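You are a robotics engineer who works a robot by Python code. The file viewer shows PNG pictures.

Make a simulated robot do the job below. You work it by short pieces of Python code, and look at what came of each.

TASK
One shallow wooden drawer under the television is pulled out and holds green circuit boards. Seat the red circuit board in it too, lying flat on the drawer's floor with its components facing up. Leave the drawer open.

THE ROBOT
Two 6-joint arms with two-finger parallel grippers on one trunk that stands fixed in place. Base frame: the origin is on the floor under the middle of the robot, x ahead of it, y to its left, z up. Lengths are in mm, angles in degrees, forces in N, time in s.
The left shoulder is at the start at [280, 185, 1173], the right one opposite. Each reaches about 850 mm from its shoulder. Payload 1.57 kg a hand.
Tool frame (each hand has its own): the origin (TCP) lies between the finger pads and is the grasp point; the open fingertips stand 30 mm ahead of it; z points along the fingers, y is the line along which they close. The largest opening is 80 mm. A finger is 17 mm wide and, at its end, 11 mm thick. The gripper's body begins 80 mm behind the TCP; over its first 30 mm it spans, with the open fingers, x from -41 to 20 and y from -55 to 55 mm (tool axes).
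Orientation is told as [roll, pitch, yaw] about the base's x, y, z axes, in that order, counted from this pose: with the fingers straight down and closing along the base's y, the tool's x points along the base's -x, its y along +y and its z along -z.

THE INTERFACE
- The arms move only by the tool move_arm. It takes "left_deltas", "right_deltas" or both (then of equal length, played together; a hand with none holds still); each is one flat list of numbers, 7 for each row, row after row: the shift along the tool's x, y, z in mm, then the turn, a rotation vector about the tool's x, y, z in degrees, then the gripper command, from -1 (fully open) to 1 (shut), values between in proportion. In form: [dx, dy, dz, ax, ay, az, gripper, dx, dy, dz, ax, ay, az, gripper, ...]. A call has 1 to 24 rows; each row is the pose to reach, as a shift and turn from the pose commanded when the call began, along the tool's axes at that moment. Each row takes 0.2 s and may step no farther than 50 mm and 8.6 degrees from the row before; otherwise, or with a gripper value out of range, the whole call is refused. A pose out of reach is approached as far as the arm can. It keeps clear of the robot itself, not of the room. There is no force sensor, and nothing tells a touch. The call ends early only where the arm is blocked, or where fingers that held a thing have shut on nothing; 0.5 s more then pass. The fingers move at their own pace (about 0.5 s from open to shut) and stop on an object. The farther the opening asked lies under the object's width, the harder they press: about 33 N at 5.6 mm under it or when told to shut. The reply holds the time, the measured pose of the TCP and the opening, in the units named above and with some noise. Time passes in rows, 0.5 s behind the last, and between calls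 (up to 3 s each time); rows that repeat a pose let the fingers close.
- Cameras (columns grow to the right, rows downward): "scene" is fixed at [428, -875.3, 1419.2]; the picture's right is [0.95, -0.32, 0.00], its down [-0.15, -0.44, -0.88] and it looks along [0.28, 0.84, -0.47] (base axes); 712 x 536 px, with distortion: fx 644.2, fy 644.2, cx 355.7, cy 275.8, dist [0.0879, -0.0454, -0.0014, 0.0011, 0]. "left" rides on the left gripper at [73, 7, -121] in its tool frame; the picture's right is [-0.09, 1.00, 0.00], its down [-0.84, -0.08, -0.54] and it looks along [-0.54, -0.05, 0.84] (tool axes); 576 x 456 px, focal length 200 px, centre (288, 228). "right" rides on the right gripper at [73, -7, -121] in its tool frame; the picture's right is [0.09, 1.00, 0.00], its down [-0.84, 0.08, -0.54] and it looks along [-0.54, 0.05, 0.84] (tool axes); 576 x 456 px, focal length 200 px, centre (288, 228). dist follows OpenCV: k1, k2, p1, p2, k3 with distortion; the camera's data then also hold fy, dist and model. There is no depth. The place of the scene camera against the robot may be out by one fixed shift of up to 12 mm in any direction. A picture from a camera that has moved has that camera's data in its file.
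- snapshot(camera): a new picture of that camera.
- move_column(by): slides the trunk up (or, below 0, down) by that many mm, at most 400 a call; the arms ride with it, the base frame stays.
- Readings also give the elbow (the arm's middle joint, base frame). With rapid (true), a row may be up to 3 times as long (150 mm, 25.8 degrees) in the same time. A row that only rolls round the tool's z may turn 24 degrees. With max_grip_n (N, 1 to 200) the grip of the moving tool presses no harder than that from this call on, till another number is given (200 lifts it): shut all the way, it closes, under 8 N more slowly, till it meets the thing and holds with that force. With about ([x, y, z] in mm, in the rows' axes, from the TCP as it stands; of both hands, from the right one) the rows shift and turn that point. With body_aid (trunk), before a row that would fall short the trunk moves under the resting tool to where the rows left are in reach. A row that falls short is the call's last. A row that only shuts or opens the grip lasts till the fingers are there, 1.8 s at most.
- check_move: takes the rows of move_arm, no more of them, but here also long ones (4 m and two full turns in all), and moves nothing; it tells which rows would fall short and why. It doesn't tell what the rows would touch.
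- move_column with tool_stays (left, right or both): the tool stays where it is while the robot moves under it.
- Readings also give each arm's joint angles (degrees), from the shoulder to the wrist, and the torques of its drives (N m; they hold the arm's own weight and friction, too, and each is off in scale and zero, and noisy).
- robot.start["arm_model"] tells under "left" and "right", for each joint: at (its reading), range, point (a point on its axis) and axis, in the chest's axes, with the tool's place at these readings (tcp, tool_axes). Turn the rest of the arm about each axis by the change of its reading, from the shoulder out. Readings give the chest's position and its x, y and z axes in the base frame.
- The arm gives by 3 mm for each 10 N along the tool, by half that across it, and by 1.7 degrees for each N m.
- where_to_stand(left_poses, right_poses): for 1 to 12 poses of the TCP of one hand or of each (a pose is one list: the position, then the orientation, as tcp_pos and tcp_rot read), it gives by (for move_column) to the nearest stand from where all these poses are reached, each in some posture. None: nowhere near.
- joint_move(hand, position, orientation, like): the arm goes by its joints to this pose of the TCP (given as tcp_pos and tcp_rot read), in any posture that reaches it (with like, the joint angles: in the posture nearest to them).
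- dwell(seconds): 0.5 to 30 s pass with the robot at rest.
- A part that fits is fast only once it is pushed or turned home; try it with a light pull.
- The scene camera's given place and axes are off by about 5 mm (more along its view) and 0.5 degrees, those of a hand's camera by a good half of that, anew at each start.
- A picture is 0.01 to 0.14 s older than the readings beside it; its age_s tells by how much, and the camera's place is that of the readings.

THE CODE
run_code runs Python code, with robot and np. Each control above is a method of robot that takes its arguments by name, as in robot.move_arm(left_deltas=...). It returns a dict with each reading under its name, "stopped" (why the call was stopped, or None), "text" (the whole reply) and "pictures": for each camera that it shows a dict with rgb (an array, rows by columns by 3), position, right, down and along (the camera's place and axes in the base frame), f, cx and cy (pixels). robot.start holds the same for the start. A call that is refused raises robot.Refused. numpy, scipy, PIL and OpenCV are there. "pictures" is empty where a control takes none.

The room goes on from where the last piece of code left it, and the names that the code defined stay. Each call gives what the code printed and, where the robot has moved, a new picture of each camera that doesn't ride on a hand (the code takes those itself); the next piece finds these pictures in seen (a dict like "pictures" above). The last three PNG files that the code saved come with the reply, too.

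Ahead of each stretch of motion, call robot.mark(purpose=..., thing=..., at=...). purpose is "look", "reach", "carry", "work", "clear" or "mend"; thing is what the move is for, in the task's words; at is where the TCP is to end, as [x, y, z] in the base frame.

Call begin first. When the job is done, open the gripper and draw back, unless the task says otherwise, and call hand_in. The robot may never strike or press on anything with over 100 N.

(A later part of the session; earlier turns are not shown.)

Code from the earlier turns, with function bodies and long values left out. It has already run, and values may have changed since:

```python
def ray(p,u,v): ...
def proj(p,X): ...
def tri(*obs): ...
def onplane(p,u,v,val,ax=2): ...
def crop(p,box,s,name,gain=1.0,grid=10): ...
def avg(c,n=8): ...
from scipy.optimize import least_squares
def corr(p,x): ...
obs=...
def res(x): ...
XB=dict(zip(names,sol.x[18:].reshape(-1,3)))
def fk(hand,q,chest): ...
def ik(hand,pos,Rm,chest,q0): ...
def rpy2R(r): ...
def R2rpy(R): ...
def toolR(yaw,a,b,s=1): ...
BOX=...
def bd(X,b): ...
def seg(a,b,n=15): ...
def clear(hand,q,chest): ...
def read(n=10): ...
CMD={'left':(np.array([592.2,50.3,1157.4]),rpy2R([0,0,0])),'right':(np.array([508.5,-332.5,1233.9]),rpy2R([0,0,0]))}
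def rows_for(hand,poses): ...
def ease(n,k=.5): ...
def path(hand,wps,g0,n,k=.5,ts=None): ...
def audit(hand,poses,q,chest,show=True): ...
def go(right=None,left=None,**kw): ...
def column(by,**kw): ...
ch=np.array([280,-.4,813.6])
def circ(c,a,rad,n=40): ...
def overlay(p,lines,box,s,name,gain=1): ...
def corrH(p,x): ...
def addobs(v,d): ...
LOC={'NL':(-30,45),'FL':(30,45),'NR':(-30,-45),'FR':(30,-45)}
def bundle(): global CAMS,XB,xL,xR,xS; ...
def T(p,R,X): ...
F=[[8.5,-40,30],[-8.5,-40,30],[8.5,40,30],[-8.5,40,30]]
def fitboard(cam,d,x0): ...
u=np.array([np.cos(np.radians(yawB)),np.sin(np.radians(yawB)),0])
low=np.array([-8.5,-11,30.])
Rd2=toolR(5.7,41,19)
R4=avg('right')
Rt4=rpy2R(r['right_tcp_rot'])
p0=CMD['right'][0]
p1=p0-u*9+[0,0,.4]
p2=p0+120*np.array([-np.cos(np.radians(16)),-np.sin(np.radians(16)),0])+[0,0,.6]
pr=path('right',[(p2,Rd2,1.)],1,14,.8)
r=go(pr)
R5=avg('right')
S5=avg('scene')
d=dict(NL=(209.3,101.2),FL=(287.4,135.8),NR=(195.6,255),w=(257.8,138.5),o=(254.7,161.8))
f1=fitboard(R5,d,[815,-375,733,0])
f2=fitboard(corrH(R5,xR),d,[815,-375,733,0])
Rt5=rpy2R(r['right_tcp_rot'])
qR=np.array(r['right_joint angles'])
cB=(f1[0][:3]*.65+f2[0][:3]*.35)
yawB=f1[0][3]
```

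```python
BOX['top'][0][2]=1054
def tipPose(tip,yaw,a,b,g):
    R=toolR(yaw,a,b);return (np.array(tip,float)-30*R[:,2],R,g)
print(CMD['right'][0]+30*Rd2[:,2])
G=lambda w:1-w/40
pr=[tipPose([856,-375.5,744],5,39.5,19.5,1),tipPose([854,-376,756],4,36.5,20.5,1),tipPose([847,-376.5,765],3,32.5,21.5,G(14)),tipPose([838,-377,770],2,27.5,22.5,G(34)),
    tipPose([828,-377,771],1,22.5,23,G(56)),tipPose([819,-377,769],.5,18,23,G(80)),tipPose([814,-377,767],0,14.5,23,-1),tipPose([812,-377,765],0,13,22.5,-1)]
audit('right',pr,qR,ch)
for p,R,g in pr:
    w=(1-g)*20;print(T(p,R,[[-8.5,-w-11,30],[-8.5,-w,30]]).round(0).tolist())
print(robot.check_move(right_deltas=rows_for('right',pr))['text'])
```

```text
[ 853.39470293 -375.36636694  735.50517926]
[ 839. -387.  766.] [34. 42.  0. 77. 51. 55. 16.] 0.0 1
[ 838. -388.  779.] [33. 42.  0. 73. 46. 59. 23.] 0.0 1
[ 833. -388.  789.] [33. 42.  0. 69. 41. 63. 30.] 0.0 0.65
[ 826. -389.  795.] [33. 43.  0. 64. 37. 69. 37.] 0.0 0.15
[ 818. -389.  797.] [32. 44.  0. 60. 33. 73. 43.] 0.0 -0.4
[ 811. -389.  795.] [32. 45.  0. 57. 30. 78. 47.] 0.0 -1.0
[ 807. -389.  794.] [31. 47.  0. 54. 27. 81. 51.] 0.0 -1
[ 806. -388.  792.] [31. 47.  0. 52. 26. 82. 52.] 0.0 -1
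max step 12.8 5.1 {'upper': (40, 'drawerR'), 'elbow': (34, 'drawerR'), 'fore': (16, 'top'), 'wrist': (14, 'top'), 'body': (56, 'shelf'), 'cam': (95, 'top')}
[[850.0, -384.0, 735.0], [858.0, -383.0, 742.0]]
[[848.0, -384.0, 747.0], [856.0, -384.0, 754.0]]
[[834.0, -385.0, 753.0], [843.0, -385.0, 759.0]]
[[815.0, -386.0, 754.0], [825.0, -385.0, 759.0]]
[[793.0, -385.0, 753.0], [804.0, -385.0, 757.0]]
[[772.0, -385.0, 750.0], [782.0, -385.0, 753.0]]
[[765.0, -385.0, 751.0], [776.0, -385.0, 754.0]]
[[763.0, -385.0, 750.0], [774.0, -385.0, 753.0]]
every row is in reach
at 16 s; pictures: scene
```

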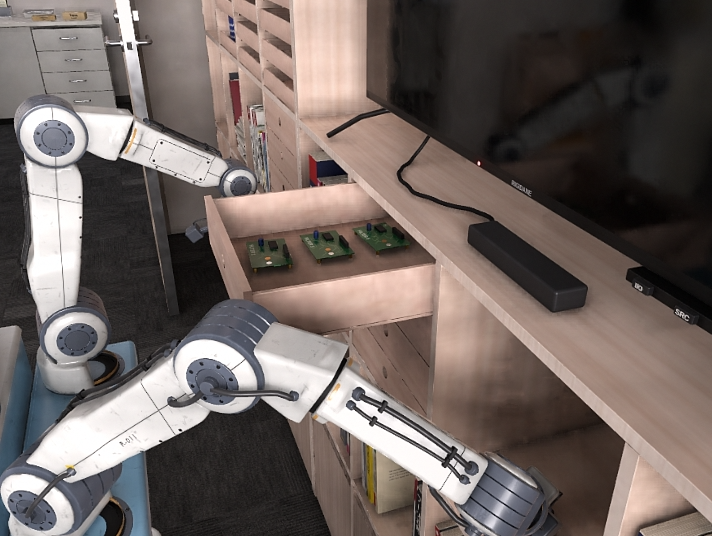

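```python
pr=[(p,R,G(w)) for (p,R,g),w in zip(pr,[0,0,0,20,45,70,80,80])]
robot.mark(purpose='reach',thing='red circuit board',at=[float(x) for x in pr[-1][0].round()])
r=go(pr)
R6=avg('right');S6=avg('scene')
crop(R6,(190,90,400,290),5,'b.png',1.2);crop(S6,(400,300,660,536),4,'c.png',1.2)
```

```text
time: 17.8
left_tcp_pos: [580.4, 225.6, 798.1]
left_tcp_rot: [0.0, 0.1, 0.0]
left_width: 79.9
left_joint angles: [7.7, -0.2, 0.0, 121.1, 0.0, 59.1, -7.8]
left_joint torques: [0.22, -5.04, -0.22, -3.42, 0.07, 0.08, 0.03]
left_elbow: [314.3, 192.3, 1140.5]
right_tcp_pos: [806.0, -389.3, 792.4]
right_tcp_rot: [14.1, 22.0, -84.5]
right_width: 79.7
right_joint angles: [31.3, 47.8, 0.0, 51.8, 26.1, 82.5, 52.0]
right_joint torques: [-0.14, -17.15, 0.13, -5.25, 0.44, 0.14, 0.08]
right_elbow: [508.9, -323.2, 1007.1]
right joints allow a turn about the tool's z of: [120.0, -220.0]
trunk travel left (down, up): [-408.0, 582.0]
chest position: [280.6, -0.4, 814.0]
chest axes: [[1.0, 0.0, -0.0001], [0.0, 1.0, 0.0], [0.0001, 0.0, 1.0]]
stopped None cmd [ 805.8 -388.5  792. ] [ 14.   21.9 -84.7]
at 18 s; pictures: scene, b.png, c.png
```

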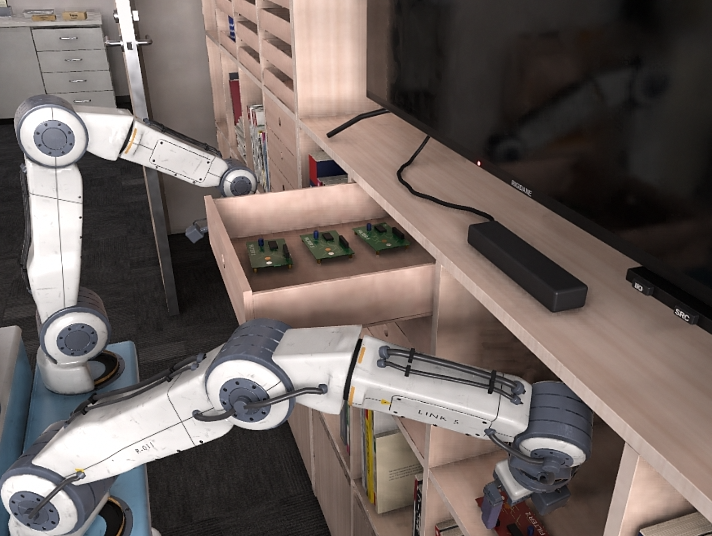

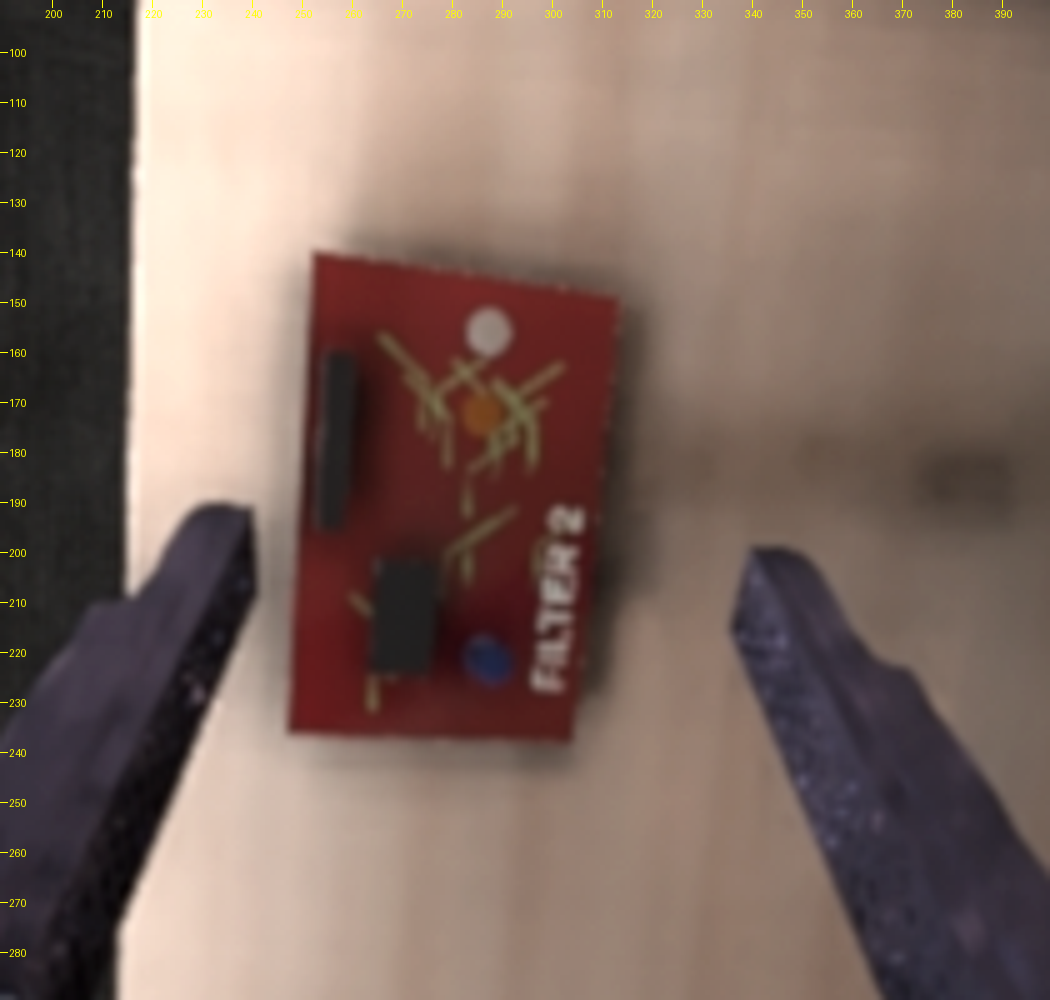

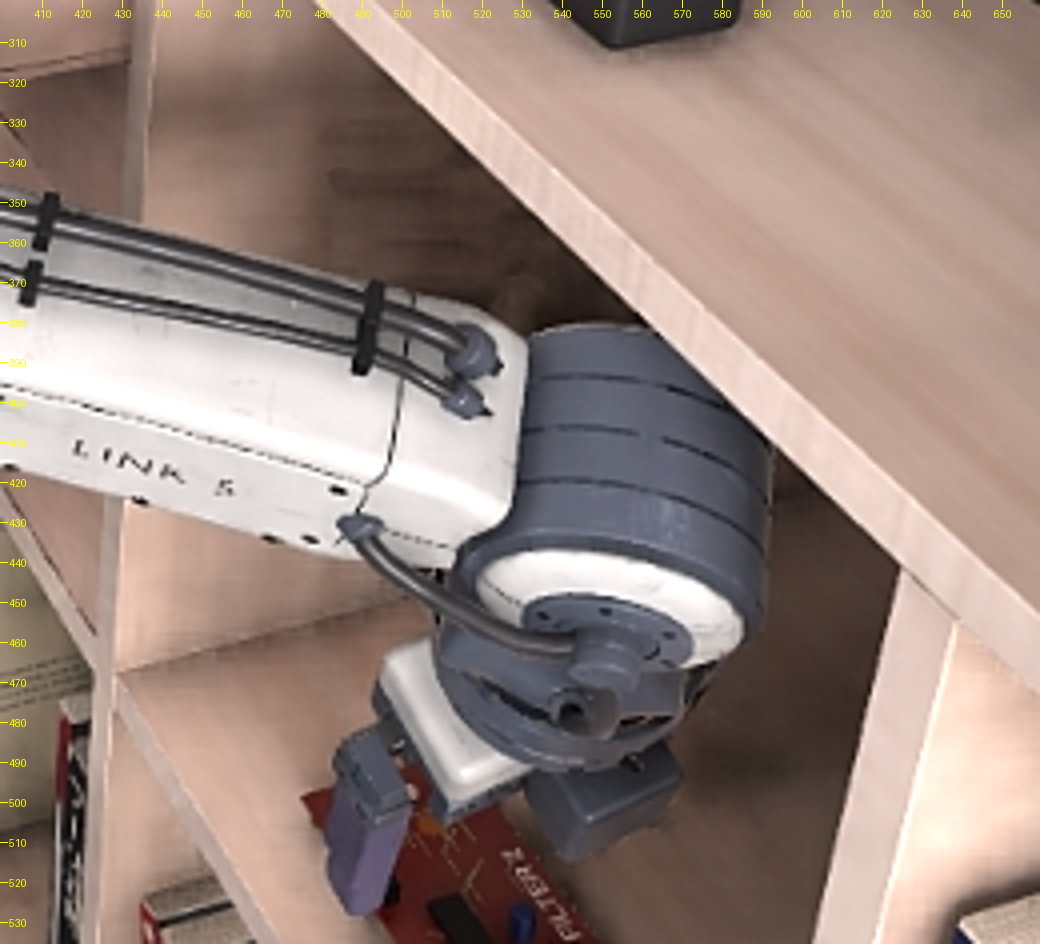

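```python
d=dict(NL=(252.3,139.4),FL=(313.8,149),NR=(247,236.3),FR=(304,238.2),w=(287.3,155.8),o=(286,172.3))
f1=fitboard(R6,d,[815,-375,733,0]);f2=fitboard(corrH(R6,xR),d,[815,-375,733,0]);print(f1,f2)
Rt6=rpy2R(r['right_tcp_rot']);tc=R6['position']-Rt6@[73,-7,-121];print(tc)
# where the camera itself puts the finger tips
Fo=np.array([(240.3,190.7),(241,208.7),(339.8,199),(335.6,216.3)])
s=least_squares(lambda x:(proj(R6,T(x,Rt6,F))-Fo).ravel(),tc);print('tcp by fingers',s.x,s.fun.round(1),Rt6.T@(R6['position']-s.x))
print('board - tcp',f1[0][:3]-tc,f1[0][:3]-s.x)
qR=np.array(r['right_joint angles'])
```

```text
(array([ 8.1208e+02, -3.7176e+02,  7.3170e+02, -1.3000e-01]), np.float64(0.2)) (array([ 8.0976e+02, -3.7198e+02,  7.3470e+02, -2.3000e-01]), np.float64(0.21))
[ 806.03449964 -391.27331795  791.82563952]
tcp by fingers [ 806.47462198 -391.54073455  794.28139203] [ 0.1 -0.6  0.1  0.5  0.1 -0.3 -0.3  0.6] [  72.36597397   -7.98287565 -118.78011123]
board - tcp [  6.04550036  19.51331795 -60.12563952] [  5.60537802  19.78073455 -62.58139203]
at 18 s; pictures: none, as the robot has not moved
```

```python
gp=tipPose([811.5,-375.5,726.6],-0.2,0,15,-1)
st=[812,-377,765,0,13,22.5];en=[811.5,-375.5,726.6,-.2,0,15]
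pr=[]
for t in ease(6,.6):
    x=np.array(st)*(1-t)+np.array(en)*t;pr.append(tipPose(x[:3],*x[3:],-1))
audit('right',pr,qR,ch)
c=robot.check_move(right_deltas=rows_for('right',pr))['text'];print(c)
if 'every row' in c:
    robot.mark(purpose='reach',thing='red circuit board',at=[float(x) for x in pr[-1][0].round()])
    r=go(pr)
    R7=avg('right');S7=avg('scene')
    crop(R7,(190,90,400,290),5,'b.png',1.2);crop(S7,(440,420,620,536),6,'c.png',1.2)
```

```text
[ 806. -388.  788.] [31. 48.  0. 51. 25. 83. 54.] 0.0 -1
[ 807. -387.  782.] [30. 50.  0. 49. 22. 84. 56.] 0.0 -1
[ 809. -386.  774.] [28. 52.  0. 46. 20. 86. 59.] 0.0 -1
[ 810. -385.  766.] [27. 54.  0. 43. 17. 88. 61.] 0.0 -1
[ 811. -384.  760.] [26. 56.  0. 39. 15. 91. 63.] 0.0 -1
[ 811. -383.  756.] [26. 58.  0. 37. 14. 92. 64.] 0.0 -1
max step 8.1 3.3 {'upper': (30, 'drawerR'), 'elbow': (26, 'drawerR'), 'fore': (17, 'top'), 'wrist': (16, 'top'), 'body': (93, 'wallR'), 'cam': (72, 'wallL')}
every row is in reach
time: 19.6
left_tcp_pos: [580.4, 225.6, 798.1]
left_tcp_rot: [0.0, 0.1, 0.0]
left_width: 79.9
left_joint angles: [7.7, -0.2, 0.0, 121.1, 0.0, 59.1, -7.8]
left_joint torques: [0.1, -4.72, -0.07, -3.07, 0.03, 0.06, 0.01]
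left_elbow: [314.3, 192.3, 1140.5]
right_tcp_pos: [811.5, -383.2, 757.9]
right_tcp_rot: [0.1, 15.2, -90.1]
right_width: 79.9
right_joint angles: [25.8, 57.8, 0.0, 36.0, 13.7, 92.7, 64.2]
right_joint torques: [-0.17, -16.82, 0.23, -4.27, 0.16, 0.39, 0.05]
right_elbow: [547.2, -315.9, 960.0]
right joints allow a turn about the tool's z of: [100.0, -230.0]
trunk travel left (down, up): [-408.0, 582.0]
chest position: [280.5, -0.4, 814.1]
chest axes: [[1.0, 0.0, 0.0], [0.0, 1.0, 0.0], [0.0, 0.0, 1.0]]
stopped None cmd [ 811.5 -383.3  755.6] [  0.   15.  -90.2]
at 20 s; pictures: scene, b.png, c.png
```

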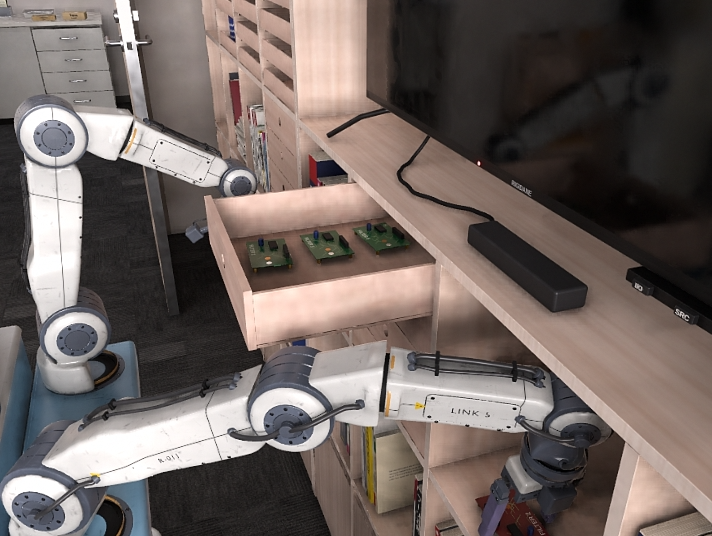

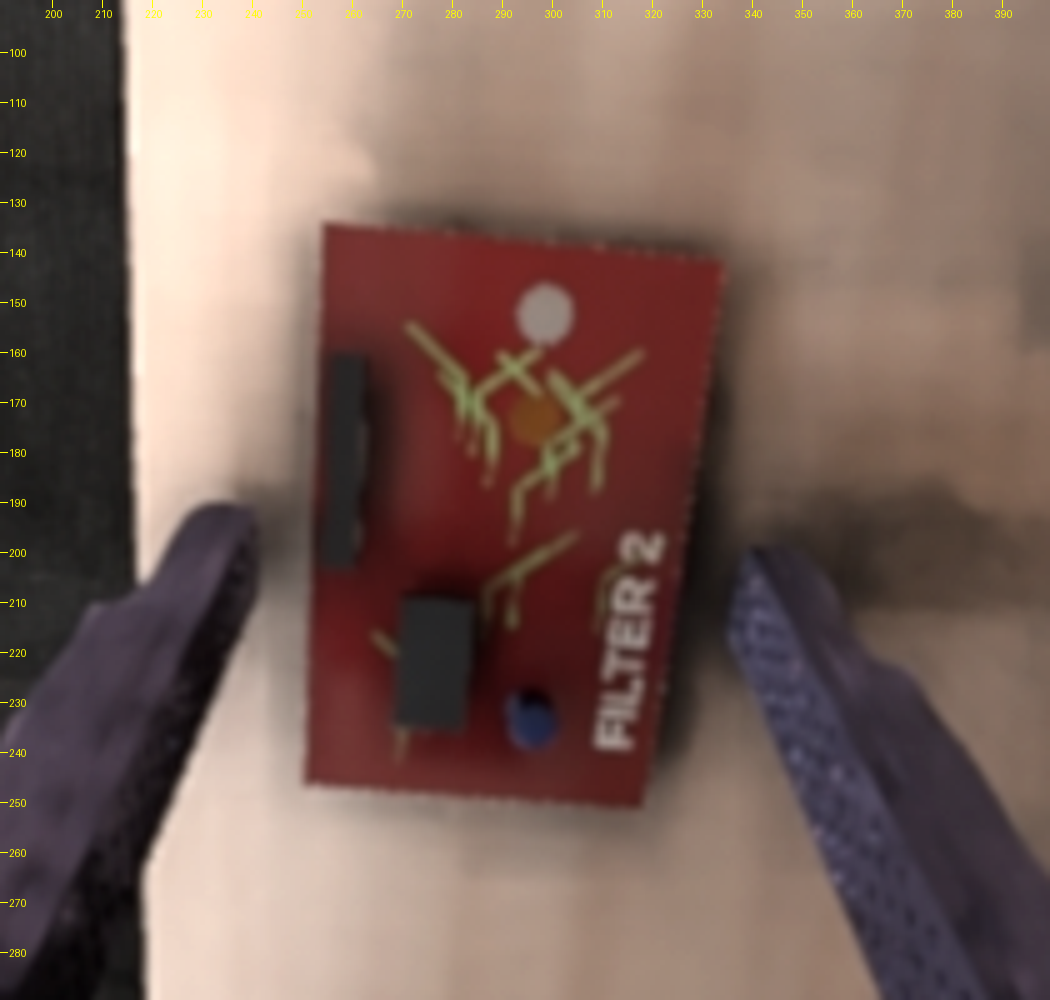

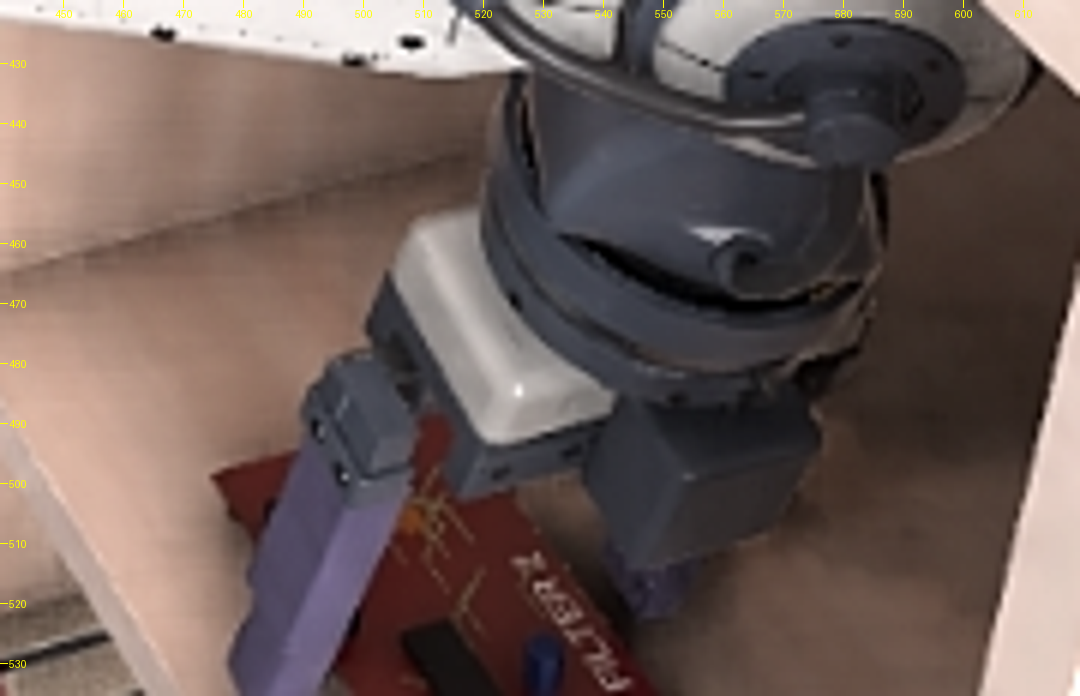

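```python
d7=dict(NL=(254,133.5),FL=(335,141.8),NR=(250.2,246.6),FR=(318.2,251.3),w=(298.5,152.4),o=(296.5,173.4))
f1=fitboard(R7,d7,[815,-375,733,0]);f2=fitboard(corrH(R7,xR),d7,[815,-375,733,0]);print(f1,f2)
Rt7=rpy2R(r['right_tcp_rot']);print(R7['position']-Rt7@[73,-7,-121])
pG=gp[0]+[0,0,1.5];Rg=gp[1]
robot.mark(purpose='reach',thing='red circuit board',at=[float(x) for x in pG.round()])
r=go([(pG,Rg,G(70)),(pG,Rg,1.)],max_grip_n=16)
R8=avg('right');S8=avg('scene')
crop(R8,(190,90,400,290),5,'b.png',1.2);crop(S8,(440,420,620,536),6,'c.png',1.2)
```

```text
(array([ 8.1302e+02, -3.7283e+02,  7.3082e+02, -1.7000e-01]), np.float64(0.3)) (array([ 8.1120e+02, -3.7252e+02,  7.3431e+02, -2.1000e-01]), np.float64(0.3))
[ 812.94357601 -385.93709193  756.30516187]
time: 21.1
left_tcp_pos: [580.4, 225.6, 798.1]
left_tcp_rot: [0.0, 0.1, 0.0]
left_width: 79.9
left_joint angles: [7.7, -0.2, 0.0, 121.1, 0.0, 59.1, -7.8]
left_joint torques: [0.2, -5.28, -0.17, -2.88, 0.01, 0.09, 0.05]
left_elbow: [314.3, 192.3, 1140.5]
right_tcp_pos: [812.0, -383.3, 757.9]
right_tcp_rot: [0.0, 15.2, -90.1]
right_width: 59.0
right_joint angles: [25.8, 58.2, 0.0, 35.3, 13.7, 93.1, 64.2]
right_joint torques: [-0.05, -18.47, 0.13, -4.78, 0.21, 0.15, 0.03]
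right_elbow: [548.8, -315.0, 957.3]
right joints allow a turn about the tool's z of: [100.0, -230.0]
trunk travel left (down, up): [-408.0, 582.0]
chest position: [280.6, -0.4, 814.0]
chest axes: [[1.0, 0.0, -0.0001], [0.0, 1.0, 0.0], [0.0001, 0.0, 1.0]]
stopped None cmd [ 811.5 -383.3  757.1] [  0.   15.  -90.2]
at 21 s; pictures: scene, b.png, c.png
```

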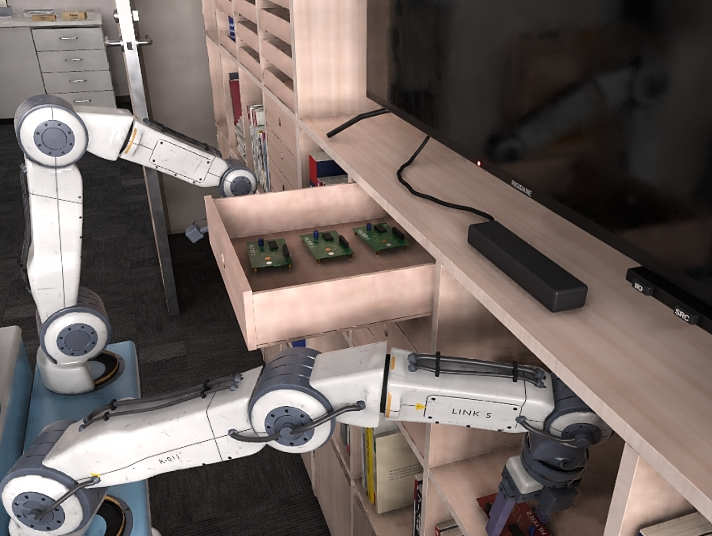

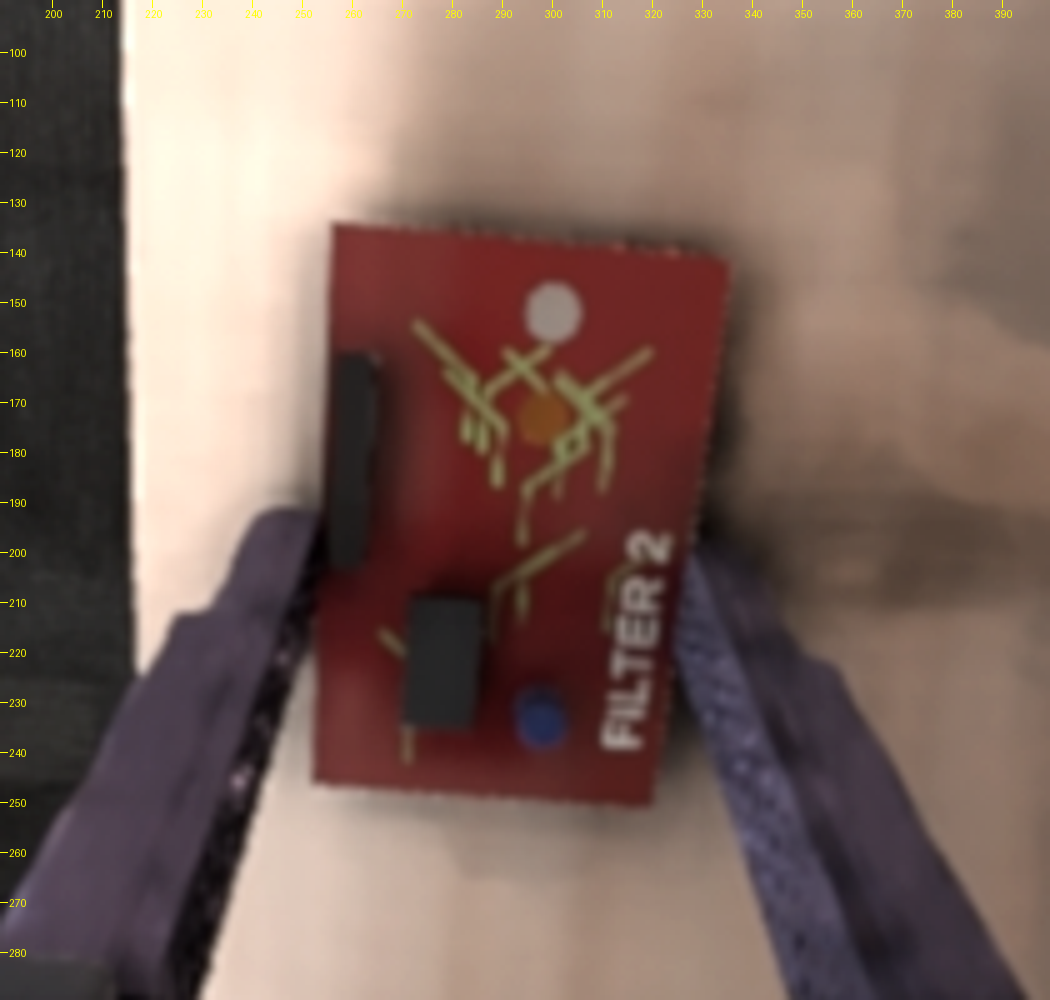

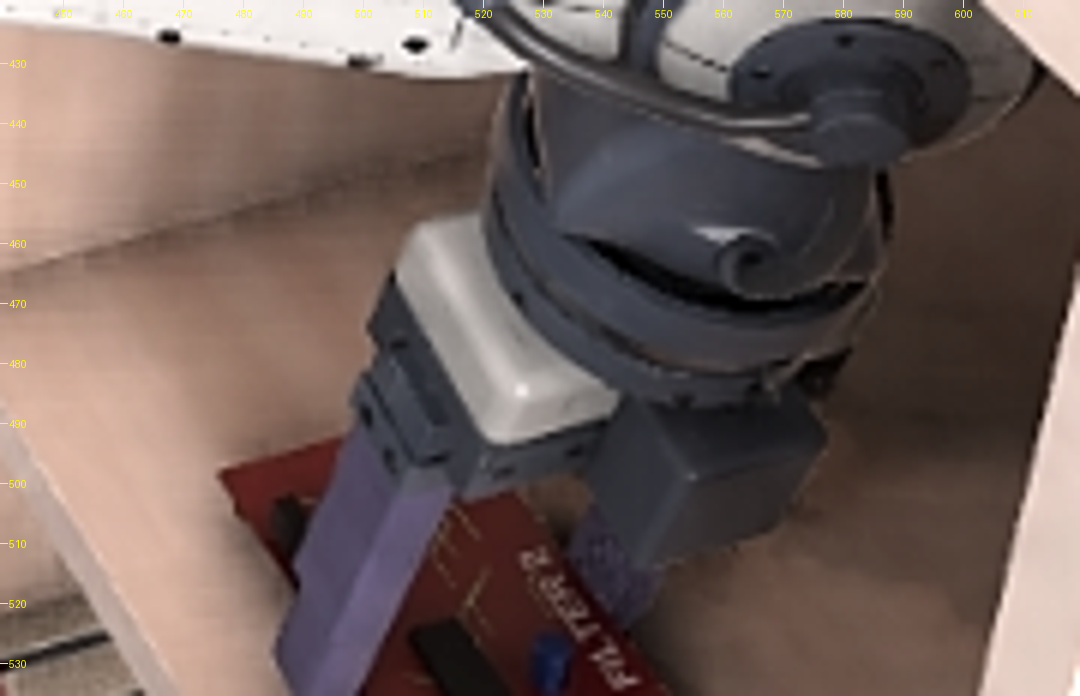

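```python
qR=np.array(r['right_joint angles'])
P_=[[811,-383.3,761],[808,-383.4,767],[800,-383.6,771],[785,-384,773],[763,-384.5,774],[736,-385,776],[708,-385,779],[682,-385,784],[660,-385,790],[645,-385,796],[638,-385,800]]
pr=[(np.array(p,float),Rg,1.) for p in P_]
q=audit('right',pr,qR,ch)
for dz in range(0,361,60): print(dz,clear('right',q,ch+[0,0,dz]))
c=robot.check_move(right_deltas=rows_for('right',pr))['text'];print(c)
if 'every row' in c:
    robot.mark(purpose='carry',thing='red circuit board',at=P_[-1])
    r=go(pr)
    R9=avg('right')
    crop(R9,(190,90,400,290),5,'b.png',1.2)
```

```text
[ 811. -383.  761.] [26. 58.  0. 36. 14. 93. 64.] 0.0 1.0
[ 808. -383.  767.] [26. 57.  0. 37. 14. 93. 64.] 0.0 1.0
[ 800. -384.  771.] [26. 54.  0. 41. 13. 91. 64.] 0.0 1.0
[ 785. -384.  773.] [27. 49.  0. 49. 13. 88. 62.] 0.0 1.0
[ 763. -384.  774.] [28. 44.  0. 59. 13. 84. 60.] 0.0 1.0
[ 736. -385.  776.] [29. 39.  0. 68. 13. 80. 58.] 0.0 1.0
[ 708. -385.  779.] [31. 34.  0. 76. 13. 78. 55.] 0.0 1.0
[ 682. -385.  784.] [33. 30.  0. 83. 13. 76. 53.] 0.0 1.0
[ 660. -385.  790.] [34. 26.  0. 87. 13. 75. 52.] 0.0 1.0
[ 645. -385.  796.] [35. 24.  0. 90. 13. 75. 51.] 0.0 1.0
[ 638. -385.  800.] [36. 23.  0. 91. 13. 75. 50.] 0.0 1.0
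max step 28.2 0 {'upper': (24, 'drawerR'), 'elbow': (15, 'drawerR'), 'fore': (16, 'top'), 'wrist': (17, 'top'), 'body': (98, 'shelf'), 'cam': (72, 'wallL')}
0 {'upper': (80, 'drawerR'), 'elbow': (66, 'drawerR'), 'fore': (77, 'top'), 'wrist': (72, 'top'), 'body': (127, 'wallR'), 'cam': (96, 'drawerR')}
60 {'upper': (99, 'drawerR'), 'elbow': (104, 'drawerR'), 'fore': (71, 'top'), 'wrist': (66, 'top'), 'body': (86, 'top'), 'cam': (93, 'drawerR')}
120 {'upper': (122, 'drawerR'), 'elbow': (153, 'drawerR'), 'fore': (89, 'top'), 'wrist': (66, 'top'), 'body': (48, 'top'), 'cam': (88, 'top')}
180 {'upper': (146, 'drawerR'), 'elbow': (207, 'drawerR'), 'fore': (127, 'top'), 'wrist': (71, 'top'), 'body': (41, 'top'), 'cam': (100, 'top')}
240 {'upper': (170, 'drawerF'), 'elbow': (263, 'drawerR'), 'fore': (172, 'psu'), 'wrist': (100, 'top'), 'body': (66, 'top'), 'cam': (134, 'top')}
300 {'upper': (195, 'drawerF'), 'elbow': (321, 'drawerR'), 'fore': (202, 'tv'), 'wrist': (144, 'top'), 'body': (110, 'psu'), 'cam': (179, 'psu')}
360 {'upper': (220, 'drawerF'), 'elbow': (379, 'drawerR'), 'fore': (202, 'tv'), 'wrist': (188, 'psu'), 'body': (156, 'psu'), 'cam': (219, 'tv')}
every row is in reach
time: 23.8
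left_tcp_pos: [580.4, 225.6, 798.1]
left_tcp_rot: [0.0, 0.1, 0.0]
left_width: 79.9
left_joint angles: [7.7, -0.1, 0.0, 121.1, 0.0, 59.1, -7.8]
left_joint torques: [0.26, -5.6, -0.29, -2.88, 0.05, -0.03, 0.0]
left_elbow: [314.3, 192.3, 1140.5]
right_tcp_pos: [639.7, -385.5, 799.4]
right_tcp_rot: [0.0, 15.2, -90.1]
right_width: 59.1
right_joint angles: [35.8, 23.3, 0.0, 90.4, 12.7, 75.6, 50.1]
right_joint torques: [0.27, -12.65, 0.12, -4.99, 0.16, 0.28, 0.05]
right_elbow: [409.9, -278.6, 1099.7]
right joints allow a turn about the tool's z of: [120.0, -220.0]
trunk travel left (down, up): [-408.0, 582.0]
chest position: [280.6, -0.4, 814.0]
chest axes: [[1.0, 0.0, -0.0001], [0.0, 1.0, 0.0], [0.0001, 0.0, 1.0]]
stopped None cmd [ 638. -385.  800.] [  0.   15.  -90.2]
at 24 s; pictures: scene, b.png
```

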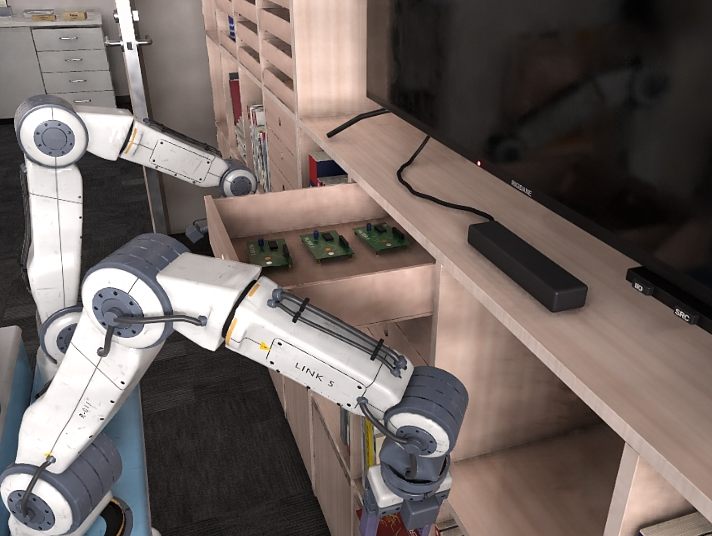

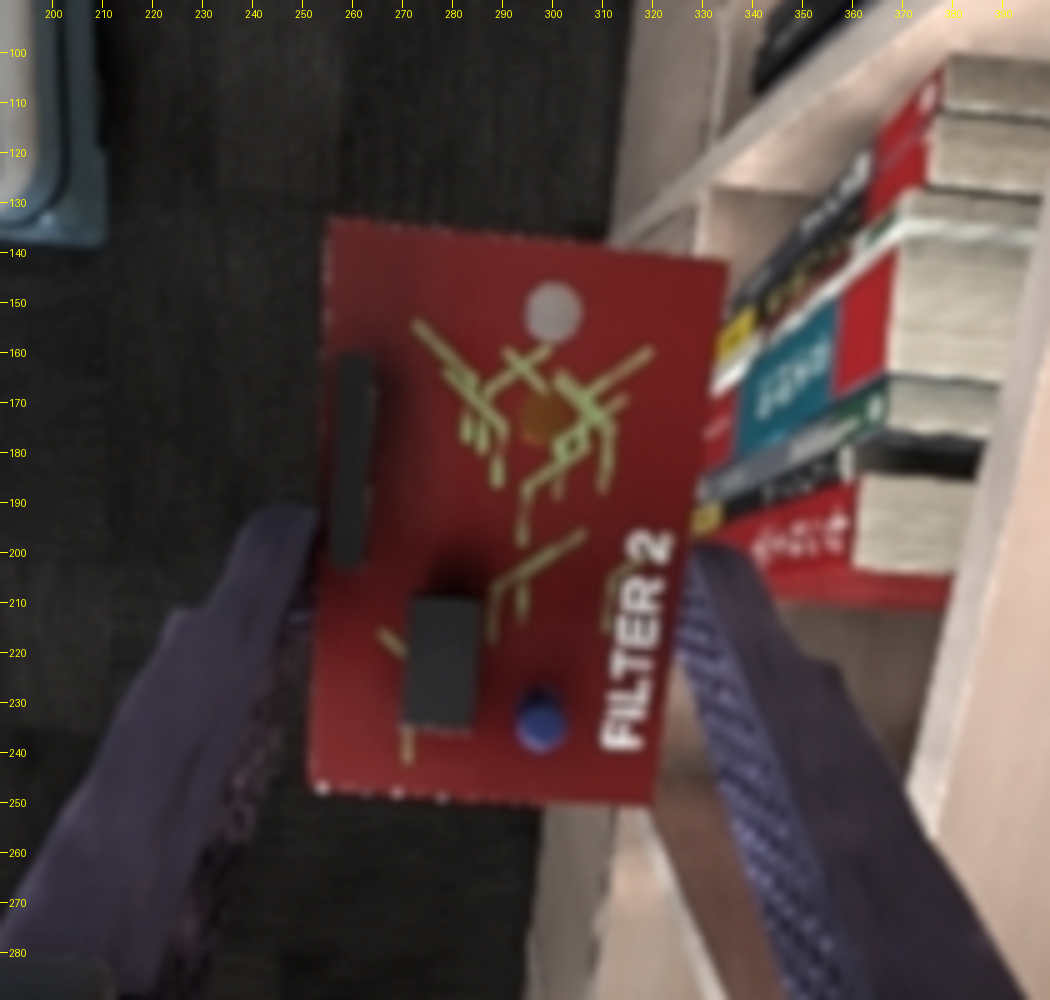

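```python
robot.mark(purpose='carry',thing='red circuit board',at=[638,-385,1120])
r=column(320)
assert r['stopped'] is None and 57<r['right_width']<61 and abs(r['right_tcp_pos'][2]-1120)<5
ch=np.array(r['chest position']);qR=np.array(r['right_joint angles'])
P_=[[638,-377,1120],[638,-358,1120],[637,-329,1120],[637,-294,1120],[637,-258,1119],[636,-224,1117],[636,-194,1113],[636,-171,1106],[635,-156,1094],[635,-149,1078],[635,-147,1061],[635,-147,1047],[635,-147,1040]]
pr=[(np.array(p,float),Rg,1.) for p in P_]
q=audit('right',pr,qR,ch,False)
c=robot.check_move(right_deltas=rows_for('right',pr))['text'];print(c)
if 'every row' in c:
    robot.mark(purpose='carry',thing='red circuit board',at=P_[-1])
    r=go(pr)
    R10=avg('right');S10=avg('scene');L10=avg('left')
    crop(R10,(0,0,576,456),2,'a.png',1,50);crop(R10,(150,0,480,160),4,'b.png',1.2);crop(S10,(190,170,460,360),5,'c.png',1.0)
```

```text
time: 28.1
left_tcp_pos: [580.0, 225.2, 1116.7]
left_tcp_rot: [0.0, 0.1, 0.0]
left_width: 79.9
left_joint angles: [7.7, 0.0, 0.0, 121.1, 0.0, 58.9, -7.7]
left_joint torques: [0.01, -5.7, -0.17, -3.2, 0.01, 0.14, 0.01]
left_elbow: [316.2, 191.7, 1460.8]
right_tcp_pos: [640.0, -385.6, 1118.4]
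right_tcp_rot: [0.0, 15.2, -90.1]
right_width: 59.1
right_joint angles: [35.8, 23.4, 0.0, 90.5, 12.7, 75.4, 50.1]
right_joint torques: [-0.03, -12.36, 0.19, -4.97, 0.2, 0.27, 0.1]
right_elbow: [412.5, -279.6, 1421.9]
trunk travel left (down, up): [-728.0, 262.0]
chest position: [279.7, -1.3, 1132.0]
chest axes: [[1.0, 0.0, -0.0001], [0.0, 1.0, 0.0], [0.0001, 0.0, 1.0]] None
max step 36.0 0 {'upper': (203, 'drawerF'), 'elbow': (341, 'drawerR'), 'fore': (167, 'drawerR'), 'wrist': (75, 'drawerR'), 'body': (59, 'drawerR'), 'cam': (124, 'drawerR')}
every row is in reach
time: 31.2
left_tcp_pos: [580.6, 225.5, 1117.5]
left_tcp_rot: [0.0, 0.1, 0.0]
left_width: 79.9
left_joint angles: [7.7, -0.2, 0.0, 121.0, 0.0, 59.1, -7.7]
left_joint torques: [0.09, -4.93, -0.22, -3.27, 0.04, 0.05, 0.01]
left_elbow: [313.4, 190.6, 1462.1]
right_tcp_pos: [636.9, -147.7, 1039.7]
right_tcp_rot: [0.0, 15.2, -90.1]
right_width: 59.1
right_joint angles: [3.5, 16.3, 0.0, 118.8, 20.7, 47.8, 72.2]
right_joint torques: [-0.36, -9.71, 0.13, -3.76, 0.26, 0.02, 0.01]
right_elbow: [406.5, -189.5, 1437.2]
right joints allow a turn about the tool's z of: [100.0, -240.0]
trunk travel left (down, up): [-728.0, 262.0]
chest position: [279.7, -1.3, 1131.9]
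chest axes: [[1.0, 0.0, -0.0001], [0.0, 1.0, 0.0], [0.0001, 0.0, 1.0]]
stopped None cmd [ 635. -147. 1040.] [  0.   15.  -90.2]
at 31 s; pictures: scene, a.png, b.png, c.png
```

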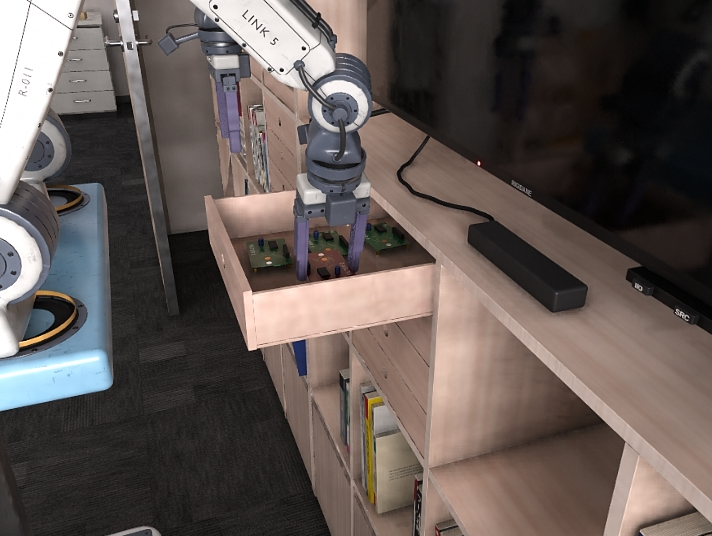

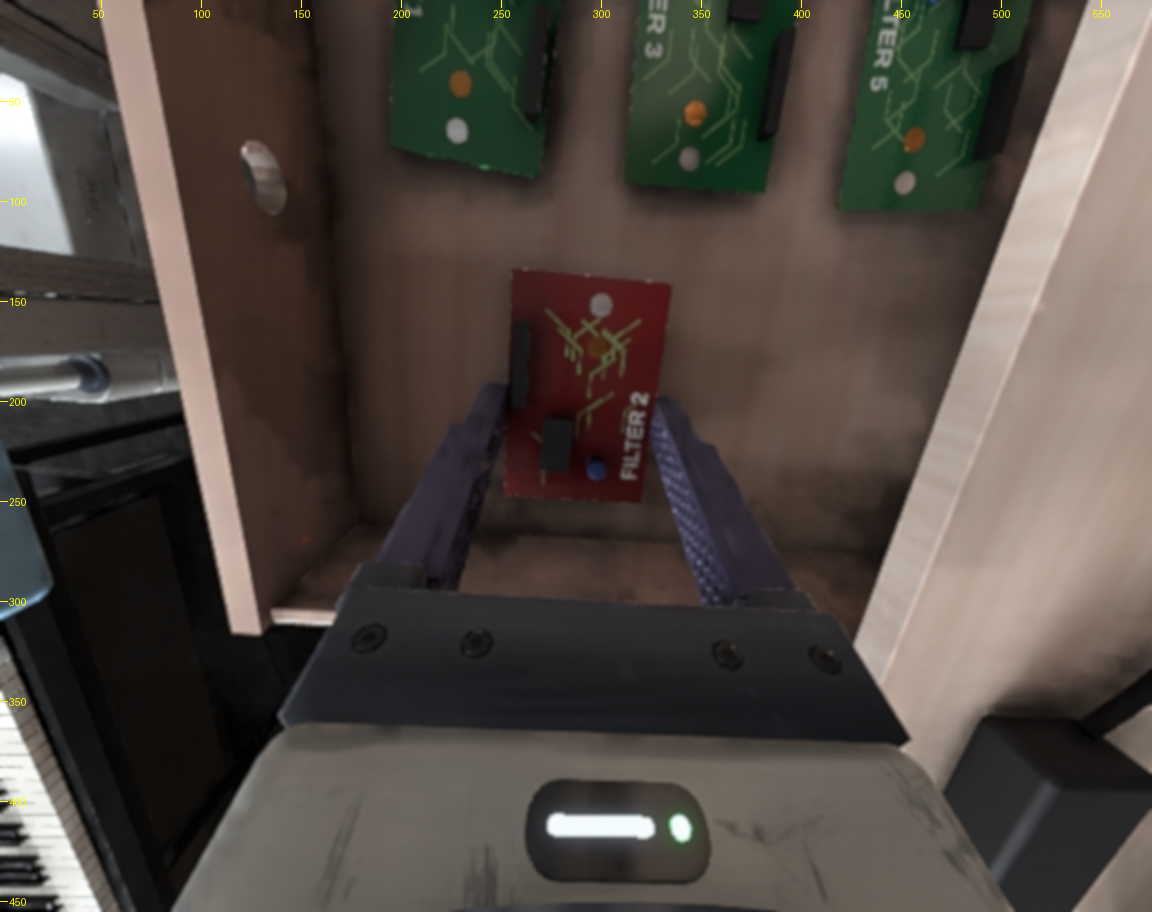

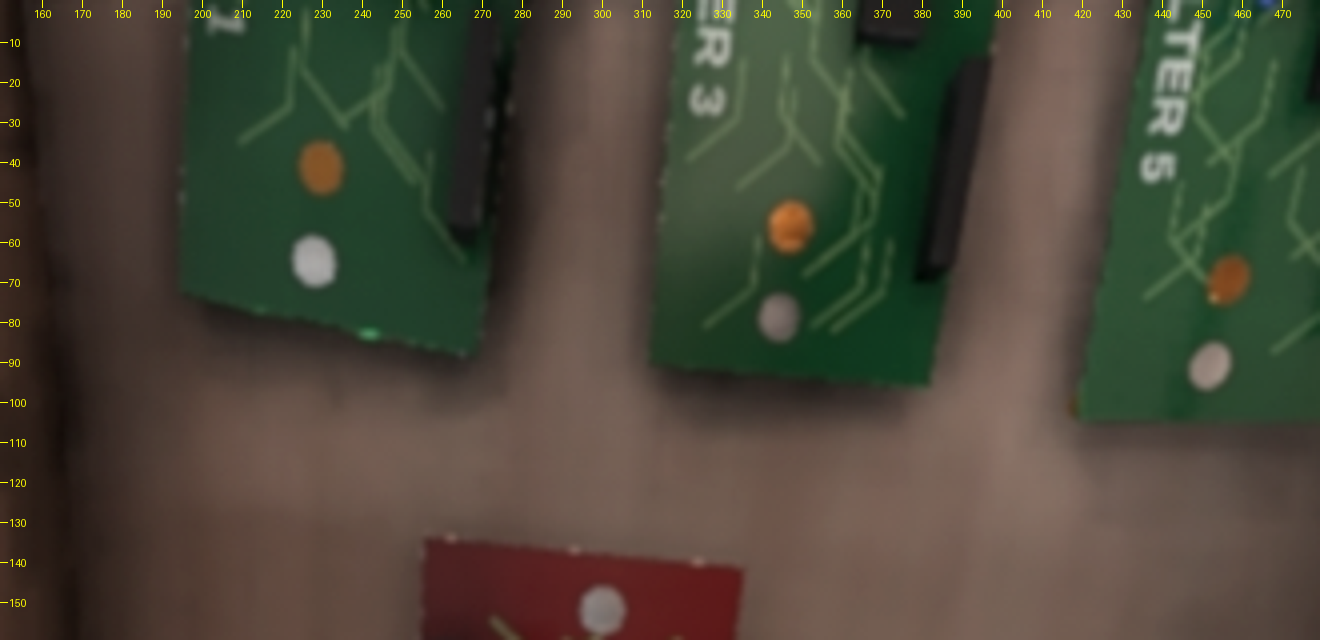

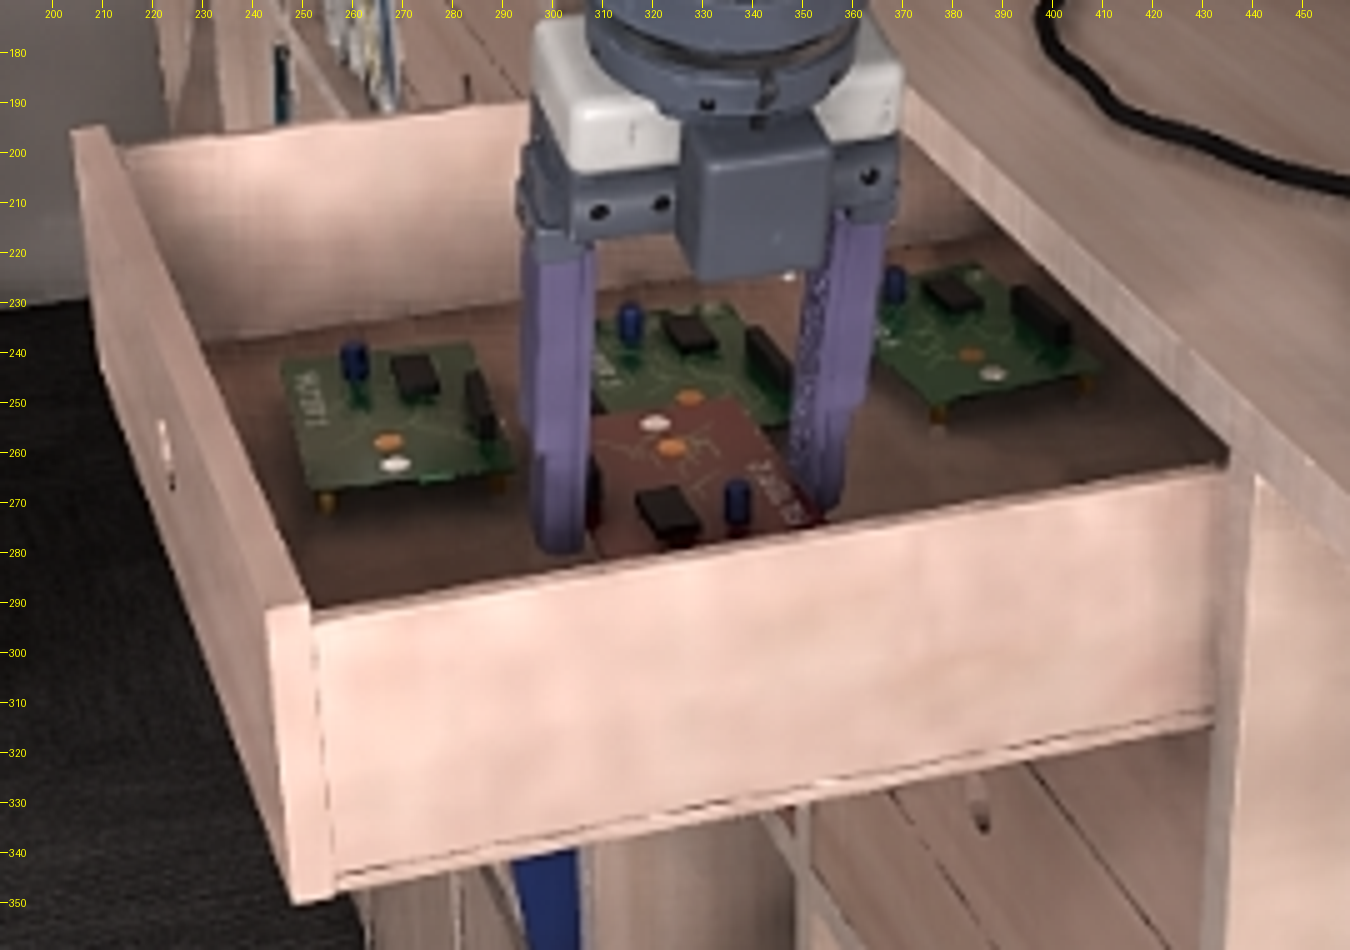

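```python
c10=corrH(R10,xR)
g=dict(g1FR=(193.8,72.5),g1BR=(269.3,88.8),g1w=(228,64.7),g1o=(229.8,41.2),g2FR=(311.6,90.7),g2BR=(382,96.2),g3FR=(418.3,105),g3w=(452,90.8),g3o=(456.7,69.2))
zs=[]
for n,uv in g.items():
    X,e=tri((CAMS['S'],*obs[n]['S']),(c10,*uv));print(n,X,e,XB[n].round(1));zs.append(X[2])
print('red w',tri((CAMS['S'],320.6,254),(c10,300,152)),'o',tri((CAMS['S'],323.8,259),(c10,298,173.3)))
s=least_squares(lambda x:np.concatenate([proj(c10,XB[n]+x)[0]-uv for n,uv in g.items()]),np.zeros(3));print('shift',s.x,np.abs(s.fun).max())
dh=dict(NL=(255.5,133.4),FL=(335.8,141.6),NR=(251.6,246.6),FR=(319.8,251),w=(300,152),o=(298,173.3))
print(fitboard(c10,dh,[635,-135,1017,0]))
for z in (984,986.6,989):
    print(z,np.linalg.norm(onplane(c10,*g['g1FR'],z)-onplane(c10,*g['g1BR'],z)),np.linalg.norm(onplane(c10,*g['g2FR'],z)-onplane(c10,*g['g2BR'],z)))
print('right wall foot',onplane(c10,290,268,977))
```

```text
g1FR [552.2 -48.2 988.5] [0.9, 0.9] [551.6 -45.  986.6]
g1BR [611.5 -52.9 986.4] [1.4, 1.4] [610.6 -51.4 986.5]
g1w [578.6 -40.  987.3] [1.0, 1.0] [578.1 -38.6 986.8]
g1o [580.  -24.6 987. ] [0.9, 0.9] [579.6 -23.2 986.8]
g2FR [646.7 -51.8 988.4] [0.9, 0.9] [647.3 -49.5 986.6]
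g2BR [706.3 -50.1 987.8] [0.7, 0.7] [706.1 -48.9 986.9]
g3FR [738.7 -53.8 988.4] [0.6, 0.6] [739.3 -50.3 986.6]
g3w [764.3 -41.1 988.7] [0.4, 0.4] [765.2 -38.7 986.8]
g3o [763.1 -26.  988.4] [0.5, 0.5] [764.  -23.5 986.7]
red w (array([ 639.9, -101.5, 1019.5]), [0.5, 0.5]) o (array([ 639.9, -116.9, 1019. ]), [0.6, 0.6])
shift [ 1.18580658 -1.89895147 -0.1327037 ] 1.4535957943770086
(array([ 636.53, -136.77, 1017.08,   -0.  ]), np.float64(0.22))
984 61.55525972652547 60.62384019509159
986.6 60.64091028340519 59.82415899952132
989 59.9437236080643 59.121654239373264
right wall foot [ 645.4 -222.5  977. ]
at 31 s; pictures: none, as the robot has not moved
```

```python
robot.mark(purpose='carry',thing='red circuit board',at=[635,-147,1008.5])
r=go([(np.array([635,-147,z]),Rg,1.) for z in (1035,1026,1018,1012.5,1009.7,1008.5)])
R11=avg('right');S11=avg('scene')
crop(R11,(150,0,480,290),4,'b.png',1.3);crop(S11,(190,170,460,360),5,'c.png',1.0)
```

```text
time: 32.6
left_tcp_pos: [580.6, 225.5, 1117.5]
left_tcp_rot: [0.0, 0.1, 0.0]
left_width: 79.9
left_joint angles: [7.7, -0.2, 0.0, 121.0, 0.0, 59.1, -7.7]
left_joint torques: [0.04, -5.17, -0.33, -3.18, 0.03, 0.05, 0.04]
left_elbow: [313.4, 190.6, 1462.1]
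right_tcp_pos: [637.8, -148.3, 1009.9]
right_tcp_rot: [0.0, 15.2, -90.1]
right_width: 59.1
right_joint angles: [3.5, 20.1, 0.0, 120.7, 22.8, 42.4, 69.2]
right_joint torques: [-0.06, -9.98, 0.17, -3.75, 0.19, 0.12, 0.04]
right_elbow: [430.5, -191.9, 1429.7]
right joints allow a turn about the tool's z of: [100.0, -240.0]
trunk travel left (down, up): [-728.0, 262.0]
chest position: [279.6, -1.3, 1132.0]
chest axes: [[1.0, 0.0, 0.0], [0.0, 1.0, 0.0], [0.0, 0.0, 1.0]]
stopped None cmd [ 635.  -147.  1008.5] [  0.   15.  -90.2]
at 33 s; pictures: scene, b.png, c.png
```

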